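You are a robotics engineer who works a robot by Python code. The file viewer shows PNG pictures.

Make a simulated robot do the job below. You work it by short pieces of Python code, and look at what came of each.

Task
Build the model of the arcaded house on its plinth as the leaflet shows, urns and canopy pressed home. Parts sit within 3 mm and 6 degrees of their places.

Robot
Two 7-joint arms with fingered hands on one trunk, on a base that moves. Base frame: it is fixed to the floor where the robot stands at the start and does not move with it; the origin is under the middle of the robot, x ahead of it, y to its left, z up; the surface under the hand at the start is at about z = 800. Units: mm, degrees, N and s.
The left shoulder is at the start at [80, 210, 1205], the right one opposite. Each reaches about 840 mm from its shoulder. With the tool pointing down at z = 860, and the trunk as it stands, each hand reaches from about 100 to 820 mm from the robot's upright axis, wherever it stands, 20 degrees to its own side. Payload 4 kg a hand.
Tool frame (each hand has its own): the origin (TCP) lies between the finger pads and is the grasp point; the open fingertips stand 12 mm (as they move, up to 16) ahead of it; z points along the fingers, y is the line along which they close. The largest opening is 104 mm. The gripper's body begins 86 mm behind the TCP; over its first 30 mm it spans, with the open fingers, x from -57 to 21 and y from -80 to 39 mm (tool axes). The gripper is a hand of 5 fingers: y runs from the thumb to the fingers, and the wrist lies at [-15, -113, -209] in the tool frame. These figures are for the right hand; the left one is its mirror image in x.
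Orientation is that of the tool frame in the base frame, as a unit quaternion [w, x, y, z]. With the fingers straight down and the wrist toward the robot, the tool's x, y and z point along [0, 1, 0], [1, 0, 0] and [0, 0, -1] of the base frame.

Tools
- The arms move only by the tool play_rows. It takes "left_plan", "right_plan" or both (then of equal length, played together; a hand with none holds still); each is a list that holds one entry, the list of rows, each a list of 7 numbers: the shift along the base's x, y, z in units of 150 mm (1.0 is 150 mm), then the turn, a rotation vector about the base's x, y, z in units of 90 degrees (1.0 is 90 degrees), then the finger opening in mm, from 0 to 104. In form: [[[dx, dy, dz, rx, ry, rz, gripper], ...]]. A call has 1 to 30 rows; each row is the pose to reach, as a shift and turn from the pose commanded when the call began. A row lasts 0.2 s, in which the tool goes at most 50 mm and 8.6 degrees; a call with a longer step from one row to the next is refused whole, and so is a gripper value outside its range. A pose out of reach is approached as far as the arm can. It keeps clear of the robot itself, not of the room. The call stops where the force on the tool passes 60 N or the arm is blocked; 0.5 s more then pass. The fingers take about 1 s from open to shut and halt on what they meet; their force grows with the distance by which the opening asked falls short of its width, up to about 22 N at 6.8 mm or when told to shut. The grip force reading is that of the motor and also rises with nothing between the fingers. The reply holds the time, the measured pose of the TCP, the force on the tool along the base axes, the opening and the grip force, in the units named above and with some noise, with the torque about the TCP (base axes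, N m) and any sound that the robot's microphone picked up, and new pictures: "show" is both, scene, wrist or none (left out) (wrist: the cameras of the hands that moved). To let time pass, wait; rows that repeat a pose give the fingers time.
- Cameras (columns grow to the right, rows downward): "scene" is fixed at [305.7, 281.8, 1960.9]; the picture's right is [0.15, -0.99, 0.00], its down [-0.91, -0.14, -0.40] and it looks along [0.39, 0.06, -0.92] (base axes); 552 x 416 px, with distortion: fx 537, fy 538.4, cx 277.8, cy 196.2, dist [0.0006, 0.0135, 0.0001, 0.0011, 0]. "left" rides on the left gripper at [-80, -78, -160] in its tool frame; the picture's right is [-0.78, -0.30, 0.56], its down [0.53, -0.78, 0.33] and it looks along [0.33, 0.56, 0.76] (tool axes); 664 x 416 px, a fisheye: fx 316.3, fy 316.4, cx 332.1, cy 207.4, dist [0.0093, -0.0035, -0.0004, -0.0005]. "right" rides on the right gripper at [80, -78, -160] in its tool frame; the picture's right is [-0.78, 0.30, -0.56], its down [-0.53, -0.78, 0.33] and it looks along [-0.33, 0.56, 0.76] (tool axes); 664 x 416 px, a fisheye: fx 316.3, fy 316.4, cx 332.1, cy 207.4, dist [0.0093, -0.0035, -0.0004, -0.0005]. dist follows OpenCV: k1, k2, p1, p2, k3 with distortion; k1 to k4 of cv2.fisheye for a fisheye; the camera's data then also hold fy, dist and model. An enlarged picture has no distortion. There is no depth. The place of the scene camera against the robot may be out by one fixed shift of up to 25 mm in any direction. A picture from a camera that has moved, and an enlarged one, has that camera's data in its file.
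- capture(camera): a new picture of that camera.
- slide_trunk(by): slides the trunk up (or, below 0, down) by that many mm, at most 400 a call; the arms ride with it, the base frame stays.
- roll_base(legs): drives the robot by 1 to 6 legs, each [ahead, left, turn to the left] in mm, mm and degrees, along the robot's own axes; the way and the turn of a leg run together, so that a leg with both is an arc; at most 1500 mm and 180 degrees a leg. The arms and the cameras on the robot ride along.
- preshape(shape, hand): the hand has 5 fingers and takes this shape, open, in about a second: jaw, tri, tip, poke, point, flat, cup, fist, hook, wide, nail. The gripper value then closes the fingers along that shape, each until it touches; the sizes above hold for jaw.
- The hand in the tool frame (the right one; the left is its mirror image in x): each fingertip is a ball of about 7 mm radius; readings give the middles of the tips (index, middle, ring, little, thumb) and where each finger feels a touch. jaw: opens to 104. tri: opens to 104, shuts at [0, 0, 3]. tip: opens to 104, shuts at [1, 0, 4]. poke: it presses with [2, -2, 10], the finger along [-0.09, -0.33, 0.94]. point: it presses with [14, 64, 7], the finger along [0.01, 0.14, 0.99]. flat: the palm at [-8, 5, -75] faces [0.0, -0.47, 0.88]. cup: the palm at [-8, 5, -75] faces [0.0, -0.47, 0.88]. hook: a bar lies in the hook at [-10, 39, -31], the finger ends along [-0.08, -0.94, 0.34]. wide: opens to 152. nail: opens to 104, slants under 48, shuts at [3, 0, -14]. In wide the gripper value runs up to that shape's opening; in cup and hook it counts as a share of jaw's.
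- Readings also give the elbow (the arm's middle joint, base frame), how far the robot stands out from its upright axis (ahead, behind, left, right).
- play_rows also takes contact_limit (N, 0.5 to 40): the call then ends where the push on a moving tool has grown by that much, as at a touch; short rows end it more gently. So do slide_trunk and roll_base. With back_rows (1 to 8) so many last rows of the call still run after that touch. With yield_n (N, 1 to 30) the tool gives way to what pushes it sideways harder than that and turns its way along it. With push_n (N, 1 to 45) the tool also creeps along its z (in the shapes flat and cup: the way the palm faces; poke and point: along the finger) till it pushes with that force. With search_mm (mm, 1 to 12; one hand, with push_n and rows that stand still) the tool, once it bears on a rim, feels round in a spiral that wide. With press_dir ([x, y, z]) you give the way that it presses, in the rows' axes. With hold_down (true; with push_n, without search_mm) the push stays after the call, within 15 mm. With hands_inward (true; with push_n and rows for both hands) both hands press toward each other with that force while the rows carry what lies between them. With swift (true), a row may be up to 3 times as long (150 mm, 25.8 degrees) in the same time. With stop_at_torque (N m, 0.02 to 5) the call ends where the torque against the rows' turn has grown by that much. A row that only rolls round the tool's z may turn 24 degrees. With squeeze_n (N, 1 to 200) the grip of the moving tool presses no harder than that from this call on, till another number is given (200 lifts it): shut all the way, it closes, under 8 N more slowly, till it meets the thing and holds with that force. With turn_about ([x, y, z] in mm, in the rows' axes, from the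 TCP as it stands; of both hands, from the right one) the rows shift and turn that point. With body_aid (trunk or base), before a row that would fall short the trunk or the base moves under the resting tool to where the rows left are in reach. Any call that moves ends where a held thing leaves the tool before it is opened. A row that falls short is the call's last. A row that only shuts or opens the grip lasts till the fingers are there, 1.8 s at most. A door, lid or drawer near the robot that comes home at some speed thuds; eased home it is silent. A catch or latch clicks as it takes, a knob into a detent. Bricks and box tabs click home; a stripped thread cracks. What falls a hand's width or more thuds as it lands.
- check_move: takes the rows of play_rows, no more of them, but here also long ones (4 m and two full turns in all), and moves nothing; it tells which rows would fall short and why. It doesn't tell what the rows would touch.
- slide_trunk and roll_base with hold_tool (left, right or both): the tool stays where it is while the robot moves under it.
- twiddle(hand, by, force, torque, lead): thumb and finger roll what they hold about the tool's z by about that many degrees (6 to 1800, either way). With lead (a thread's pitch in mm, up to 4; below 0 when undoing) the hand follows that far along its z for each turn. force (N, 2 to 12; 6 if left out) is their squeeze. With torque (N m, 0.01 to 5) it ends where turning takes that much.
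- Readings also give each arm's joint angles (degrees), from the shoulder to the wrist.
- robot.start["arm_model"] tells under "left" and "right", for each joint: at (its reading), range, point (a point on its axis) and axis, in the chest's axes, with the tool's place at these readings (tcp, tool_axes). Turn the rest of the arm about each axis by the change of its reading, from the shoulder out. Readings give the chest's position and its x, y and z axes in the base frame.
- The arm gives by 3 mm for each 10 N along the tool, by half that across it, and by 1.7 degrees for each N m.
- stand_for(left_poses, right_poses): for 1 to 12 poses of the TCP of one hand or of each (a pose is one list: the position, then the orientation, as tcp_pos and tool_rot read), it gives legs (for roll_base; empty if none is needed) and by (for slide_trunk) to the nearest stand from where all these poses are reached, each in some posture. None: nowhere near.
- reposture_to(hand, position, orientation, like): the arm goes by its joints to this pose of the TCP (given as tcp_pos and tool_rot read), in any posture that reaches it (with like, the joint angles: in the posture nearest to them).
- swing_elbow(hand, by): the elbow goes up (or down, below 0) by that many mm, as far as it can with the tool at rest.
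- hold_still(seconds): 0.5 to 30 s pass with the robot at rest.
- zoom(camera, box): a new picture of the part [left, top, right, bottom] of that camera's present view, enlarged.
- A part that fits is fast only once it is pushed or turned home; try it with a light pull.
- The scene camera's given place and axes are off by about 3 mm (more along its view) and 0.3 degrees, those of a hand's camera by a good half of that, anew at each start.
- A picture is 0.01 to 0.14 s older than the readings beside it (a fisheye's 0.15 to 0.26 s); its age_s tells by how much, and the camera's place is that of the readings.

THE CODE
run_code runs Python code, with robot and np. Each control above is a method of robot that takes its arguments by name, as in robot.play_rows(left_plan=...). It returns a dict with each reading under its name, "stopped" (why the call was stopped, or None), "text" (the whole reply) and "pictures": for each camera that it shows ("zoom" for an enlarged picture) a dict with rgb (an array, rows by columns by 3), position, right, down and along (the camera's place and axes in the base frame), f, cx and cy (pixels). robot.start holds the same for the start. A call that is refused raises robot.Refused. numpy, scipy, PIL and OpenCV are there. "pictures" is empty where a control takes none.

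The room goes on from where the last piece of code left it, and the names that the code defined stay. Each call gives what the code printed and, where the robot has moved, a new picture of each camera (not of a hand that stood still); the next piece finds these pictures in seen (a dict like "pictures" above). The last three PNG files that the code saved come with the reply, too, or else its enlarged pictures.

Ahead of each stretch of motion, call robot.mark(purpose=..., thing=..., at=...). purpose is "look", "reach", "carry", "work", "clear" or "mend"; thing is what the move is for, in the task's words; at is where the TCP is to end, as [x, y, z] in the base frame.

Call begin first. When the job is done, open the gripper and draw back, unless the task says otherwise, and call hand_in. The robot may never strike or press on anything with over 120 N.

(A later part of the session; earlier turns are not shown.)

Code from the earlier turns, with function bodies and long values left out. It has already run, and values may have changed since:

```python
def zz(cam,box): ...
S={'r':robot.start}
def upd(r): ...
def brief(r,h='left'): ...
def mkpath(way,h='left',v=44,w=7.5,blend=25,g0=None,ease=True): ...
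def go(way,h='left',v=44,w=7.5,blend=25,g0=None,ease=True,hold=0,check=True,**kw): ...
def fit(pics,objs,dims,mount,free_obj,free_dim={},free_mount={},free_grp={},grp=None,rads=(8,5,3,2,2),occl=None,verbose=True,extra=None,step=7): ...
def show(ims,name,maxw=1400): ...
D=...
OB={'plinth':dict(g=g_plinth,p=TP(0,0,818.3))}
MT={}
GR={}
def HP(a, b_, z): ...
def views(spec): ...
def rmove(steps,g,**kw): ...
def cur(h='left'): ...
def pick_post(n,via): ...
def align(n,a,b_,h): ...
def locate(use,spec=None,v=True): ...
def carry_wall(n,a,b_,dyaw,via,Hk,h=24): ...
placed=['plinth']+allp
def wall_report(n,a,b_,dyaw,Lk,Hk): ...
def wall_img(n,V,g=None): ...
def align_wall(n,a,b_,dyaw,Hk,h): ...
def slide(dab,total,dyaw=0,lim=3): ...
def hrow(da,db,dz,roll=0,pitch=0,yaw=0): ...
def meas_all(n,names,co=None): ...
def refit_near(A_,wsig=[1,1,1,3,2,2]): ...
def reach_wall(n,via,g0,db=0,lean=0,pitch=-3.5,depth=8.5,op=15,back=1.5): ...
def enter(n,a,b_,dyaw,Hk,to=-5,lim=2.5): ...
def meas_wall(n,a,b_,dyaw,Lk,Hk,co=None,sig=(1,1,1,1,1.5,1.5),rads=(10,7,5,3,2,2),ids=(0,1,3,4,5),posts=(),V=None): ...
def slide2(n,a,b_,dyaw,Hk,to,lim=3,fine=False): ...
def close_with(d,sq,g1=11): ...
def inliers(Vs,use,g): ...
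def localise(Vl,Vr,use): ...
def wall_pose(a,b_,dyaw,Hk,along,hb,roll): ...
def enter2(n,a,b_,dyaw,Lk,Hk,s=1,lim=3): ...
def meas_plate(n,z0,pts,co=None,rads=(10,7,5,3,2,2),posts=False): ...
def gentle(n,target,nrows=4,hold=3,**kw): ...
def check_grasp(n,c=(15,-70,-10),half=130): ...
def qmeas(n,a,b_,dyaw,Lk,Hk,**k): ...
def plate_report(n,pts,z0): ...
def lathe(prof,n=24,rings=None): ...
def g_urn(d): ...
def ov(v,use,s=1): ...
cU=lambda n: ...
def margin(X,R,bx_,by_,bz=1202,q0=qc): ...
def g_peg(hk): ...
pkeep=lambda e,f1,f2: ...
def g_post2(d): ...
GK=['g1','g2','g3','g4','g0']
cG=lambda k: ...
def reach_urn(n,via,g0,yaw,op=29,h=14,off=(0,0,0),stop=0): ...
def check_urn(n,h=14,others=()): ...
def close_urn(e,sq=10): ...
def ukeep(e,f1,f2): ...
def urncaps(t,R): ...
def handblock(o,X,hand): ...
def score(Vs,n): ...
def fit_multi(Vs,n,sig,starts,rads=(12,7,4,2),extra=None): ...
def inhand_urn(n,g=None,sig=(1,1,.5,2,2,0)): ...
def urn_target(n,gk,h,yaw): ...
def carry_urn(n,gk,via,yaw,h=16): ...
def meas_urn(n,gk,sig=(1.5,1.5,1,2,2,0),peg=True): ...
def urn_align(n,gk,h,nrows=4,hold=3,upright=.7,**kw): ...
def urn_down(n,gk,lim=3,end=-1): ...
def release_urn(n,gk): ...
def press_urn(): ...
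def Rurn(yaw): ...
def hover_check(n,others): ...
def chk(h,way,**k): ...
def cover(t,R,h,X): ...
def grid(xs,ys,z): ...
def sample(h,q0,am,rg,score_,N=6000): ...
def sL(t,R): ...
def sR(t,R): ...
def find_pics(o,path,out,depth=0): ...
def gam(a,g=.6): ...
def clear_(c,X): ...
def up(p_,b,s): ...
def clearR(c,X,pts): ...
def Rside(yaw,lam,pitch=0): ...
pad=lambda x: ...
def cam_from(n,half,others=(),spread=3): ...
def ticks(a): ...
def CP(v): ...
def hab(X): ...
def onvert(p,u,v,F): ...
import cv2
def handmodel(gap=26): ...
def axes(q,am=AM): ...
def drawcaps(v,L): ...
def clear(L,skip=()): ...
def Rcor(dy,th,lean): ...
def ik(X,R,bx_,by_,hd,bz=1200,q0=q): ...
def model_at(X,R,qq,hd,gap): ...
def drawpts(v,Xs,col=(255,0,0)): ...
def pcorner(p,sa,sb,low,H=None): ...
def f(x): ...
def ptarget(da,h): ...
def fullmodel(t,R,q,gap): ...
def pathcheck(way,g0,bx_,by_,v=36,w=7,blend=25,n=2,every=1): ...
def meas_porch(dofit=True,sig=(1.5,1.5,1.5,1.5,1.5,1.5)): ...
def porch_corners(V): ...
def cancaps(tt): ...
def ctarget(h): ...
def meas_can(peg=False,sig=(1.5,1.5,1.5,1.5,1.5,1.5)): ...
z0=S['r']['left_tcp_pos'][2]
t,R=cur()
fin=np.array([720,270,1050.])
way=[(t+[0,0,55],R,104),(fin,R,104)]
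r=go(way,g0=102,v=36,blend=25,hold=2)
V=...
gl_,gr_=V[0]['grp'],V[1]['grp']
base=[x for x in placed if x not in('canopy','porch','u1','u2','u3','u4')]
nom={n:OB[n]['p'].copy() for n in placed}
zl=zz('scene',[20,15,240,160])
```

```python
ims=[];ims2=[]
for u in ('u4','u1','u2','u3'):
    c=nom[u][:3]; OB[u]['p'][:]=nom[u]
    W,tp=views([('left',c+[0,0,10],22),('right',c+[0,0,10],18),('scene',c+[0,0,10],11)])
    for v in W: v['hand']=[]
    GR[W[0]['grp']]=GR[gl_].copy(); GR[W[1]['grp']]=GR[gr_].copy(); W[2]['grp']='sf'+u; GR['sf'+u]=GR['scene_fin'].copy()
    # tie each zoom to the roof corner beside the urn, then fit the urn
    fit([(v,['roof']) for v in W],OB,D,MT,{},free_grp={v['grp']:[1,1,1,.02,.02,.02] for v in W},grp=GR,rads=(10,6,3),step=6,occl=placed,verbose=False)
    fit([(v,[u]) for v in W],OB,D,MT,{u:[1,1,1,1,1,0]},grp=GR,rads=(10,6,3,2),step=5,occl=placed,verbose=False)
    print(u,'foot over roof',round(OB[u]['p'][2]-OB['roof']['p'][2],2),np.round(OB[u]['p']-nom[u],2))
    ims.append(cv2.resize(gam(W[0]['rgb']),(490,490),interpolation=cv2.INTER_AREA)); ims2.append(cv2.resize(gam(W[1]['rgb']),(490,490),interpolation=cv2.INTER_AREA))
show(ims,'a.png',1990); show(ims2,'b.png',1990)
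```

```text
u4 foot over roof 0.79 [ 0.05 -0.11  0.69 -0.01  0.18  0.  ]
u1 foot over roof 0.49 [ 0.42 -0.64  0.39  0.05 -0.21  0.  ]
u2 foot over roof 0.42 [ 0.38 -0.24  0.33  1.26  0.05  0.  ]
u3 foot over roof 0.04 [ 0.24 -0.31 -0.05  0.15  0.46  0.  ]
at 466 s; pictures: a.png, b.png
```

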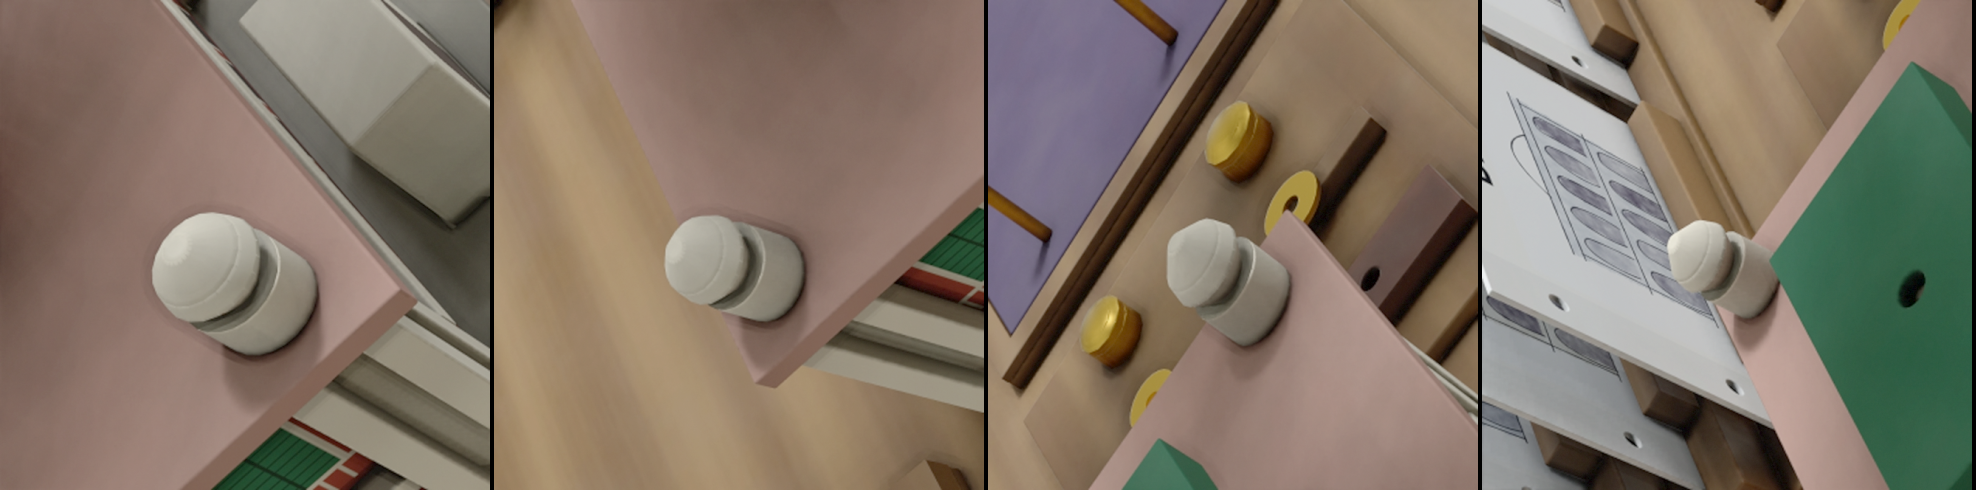

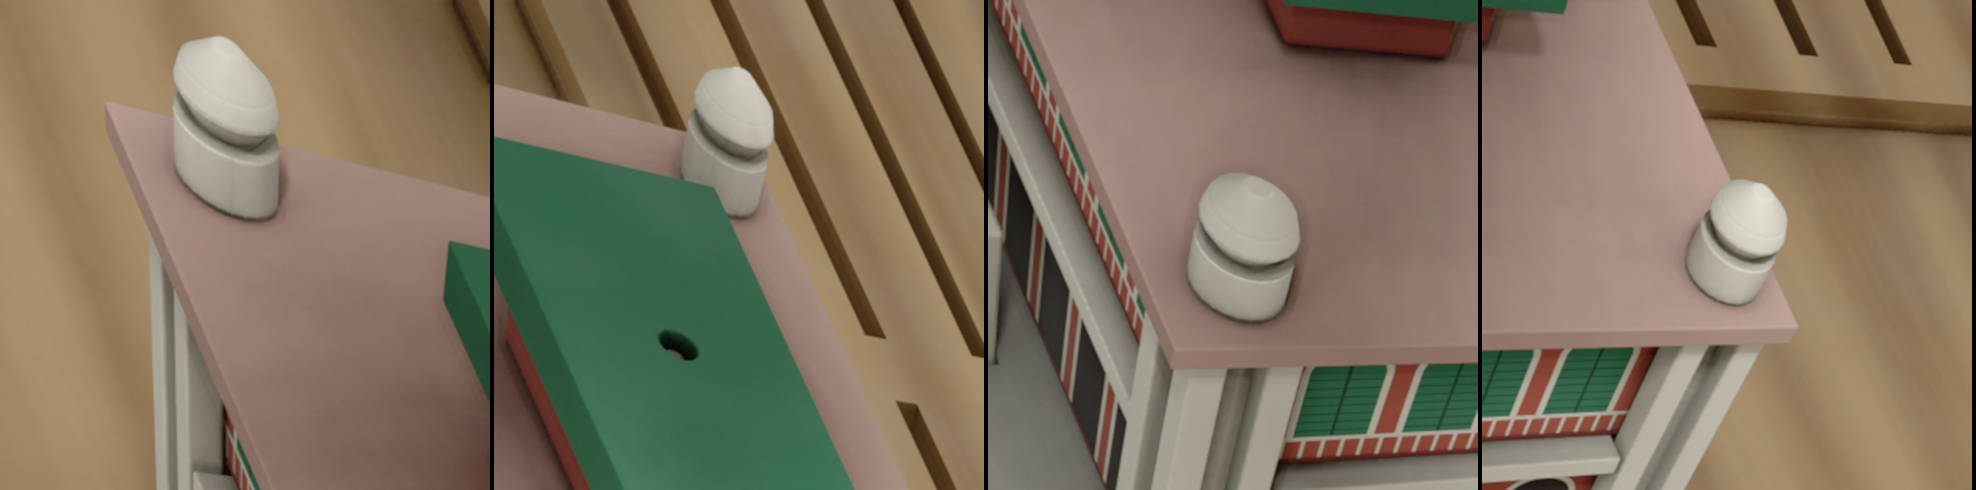

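```python
out={}
for rep in range(3):
  for u in ('u4','u1','u2','u3'):
    c=nom[u][:3]; OB[u]['p'][:]=nom[u]
    W,tp=views([('left',c+[0,0,4],34),('right',c+[0,0,4],28),('scene',c+[0,0,4],15)])
    for v in W: v['hand']=[]
    GR[W[0]['grp']]=GR[gl_].copy(); GR[W[1]['grp']]=GR[gr_].copy(); W[2]['grp']='sf'+u; GR['sf'+u]=GR['scene_fin'].copy()
    # tie the cameras to the urn; then see where the roof and the post under it come out
    fit([(v,[u]) for v in W],OB,D,MT,{},free_grp={v['grp']:[2,2,2,.02,.02,.02] for v in W},grp=GR,rads=(12,6,3,2),step=4,occl=placed,verbose=False)
    r0=OB['roof']['p'].copy()
    fit([(v,['roof']) for v in W],OB,D,MT,{'roof':[2,2,2,0,0,0]},grp=GR,rads=(10,6,3,2),step=5,occl=placed,verbose=False)
    out.setdefault(u,[]).append(round(float(c[2]-OB['roof']['p'][2]),2))
    if rep==0 and u in('u4','u2'): show([gam(ov(v,[u,'roof'])) for v in W],u+'.png',1990)
    OB['roof']['p'][:]=r0
print(out)
```

```text
{'u4': [0.52, 0.61, 0.61], 'u1': [0.36, 0.38, 0.36], 'u2': [0.13, 0.13, 0.15], 'u3': [0.04, 0.04, 0.05]}
at 466 s; pictures: u4.png, u2.png
```

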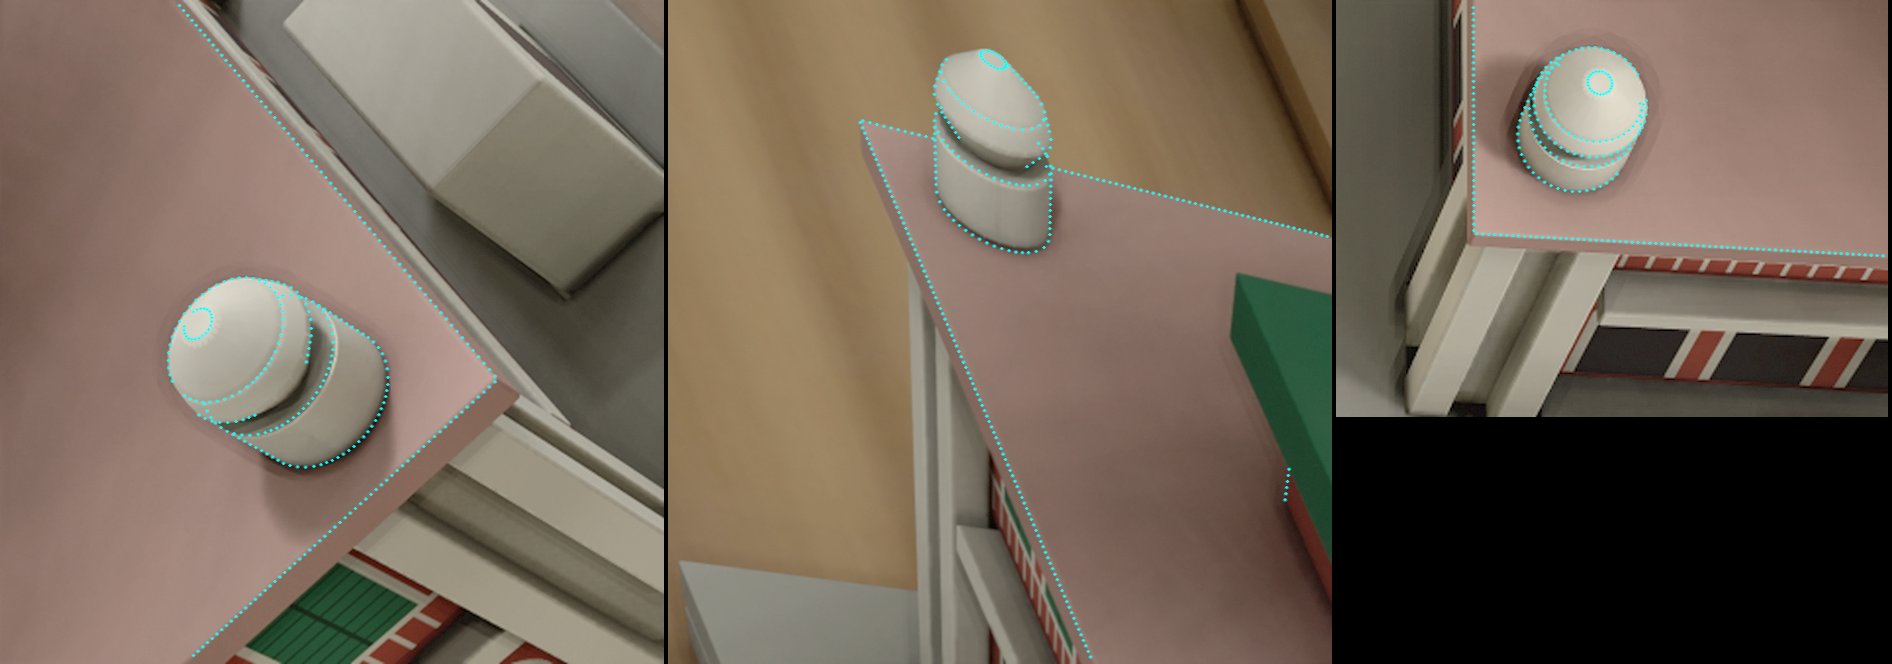

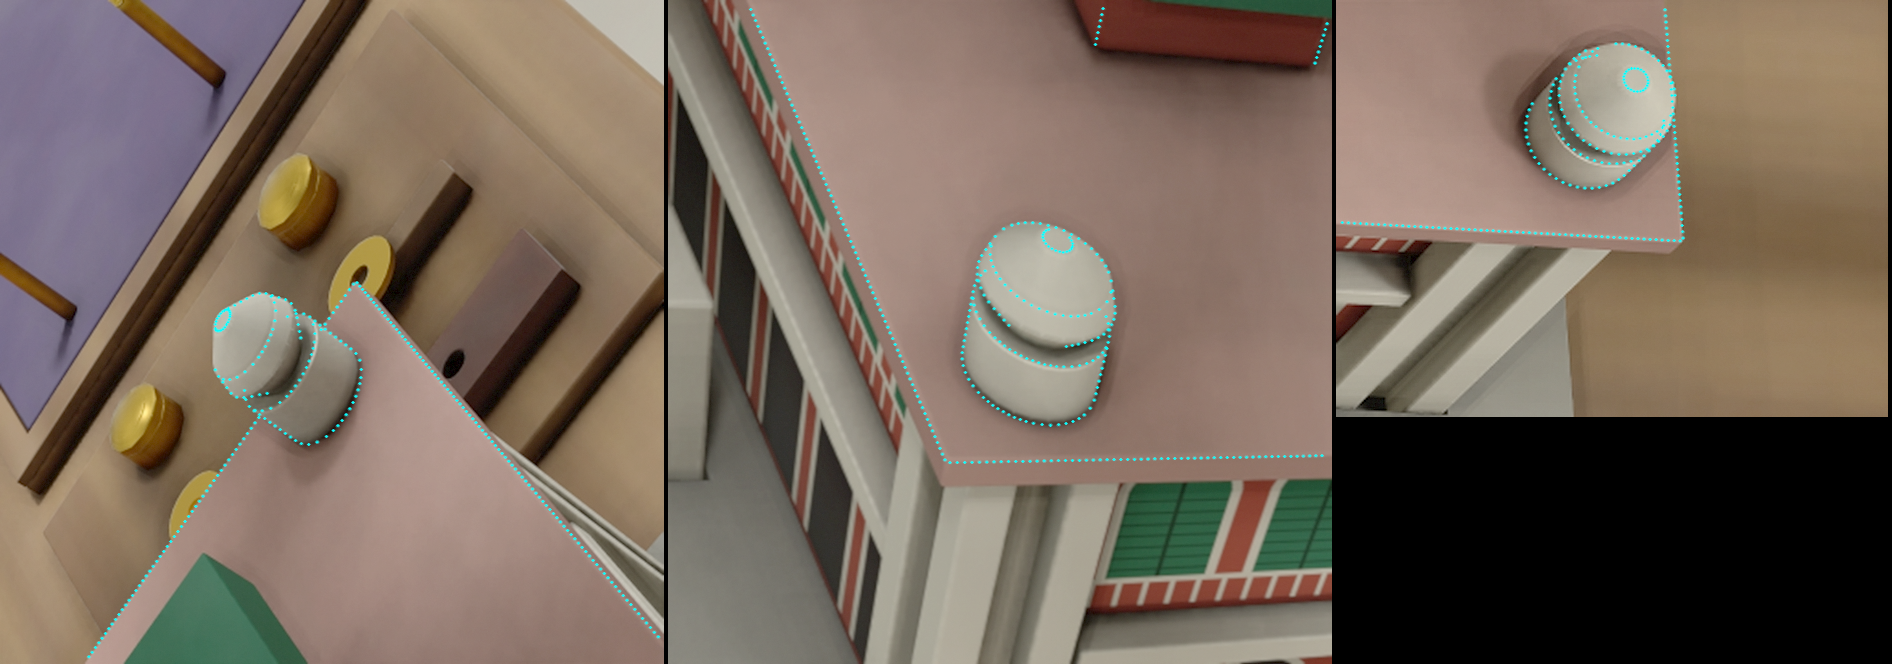

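Request:
hand_in()

```text
Handed in.
```

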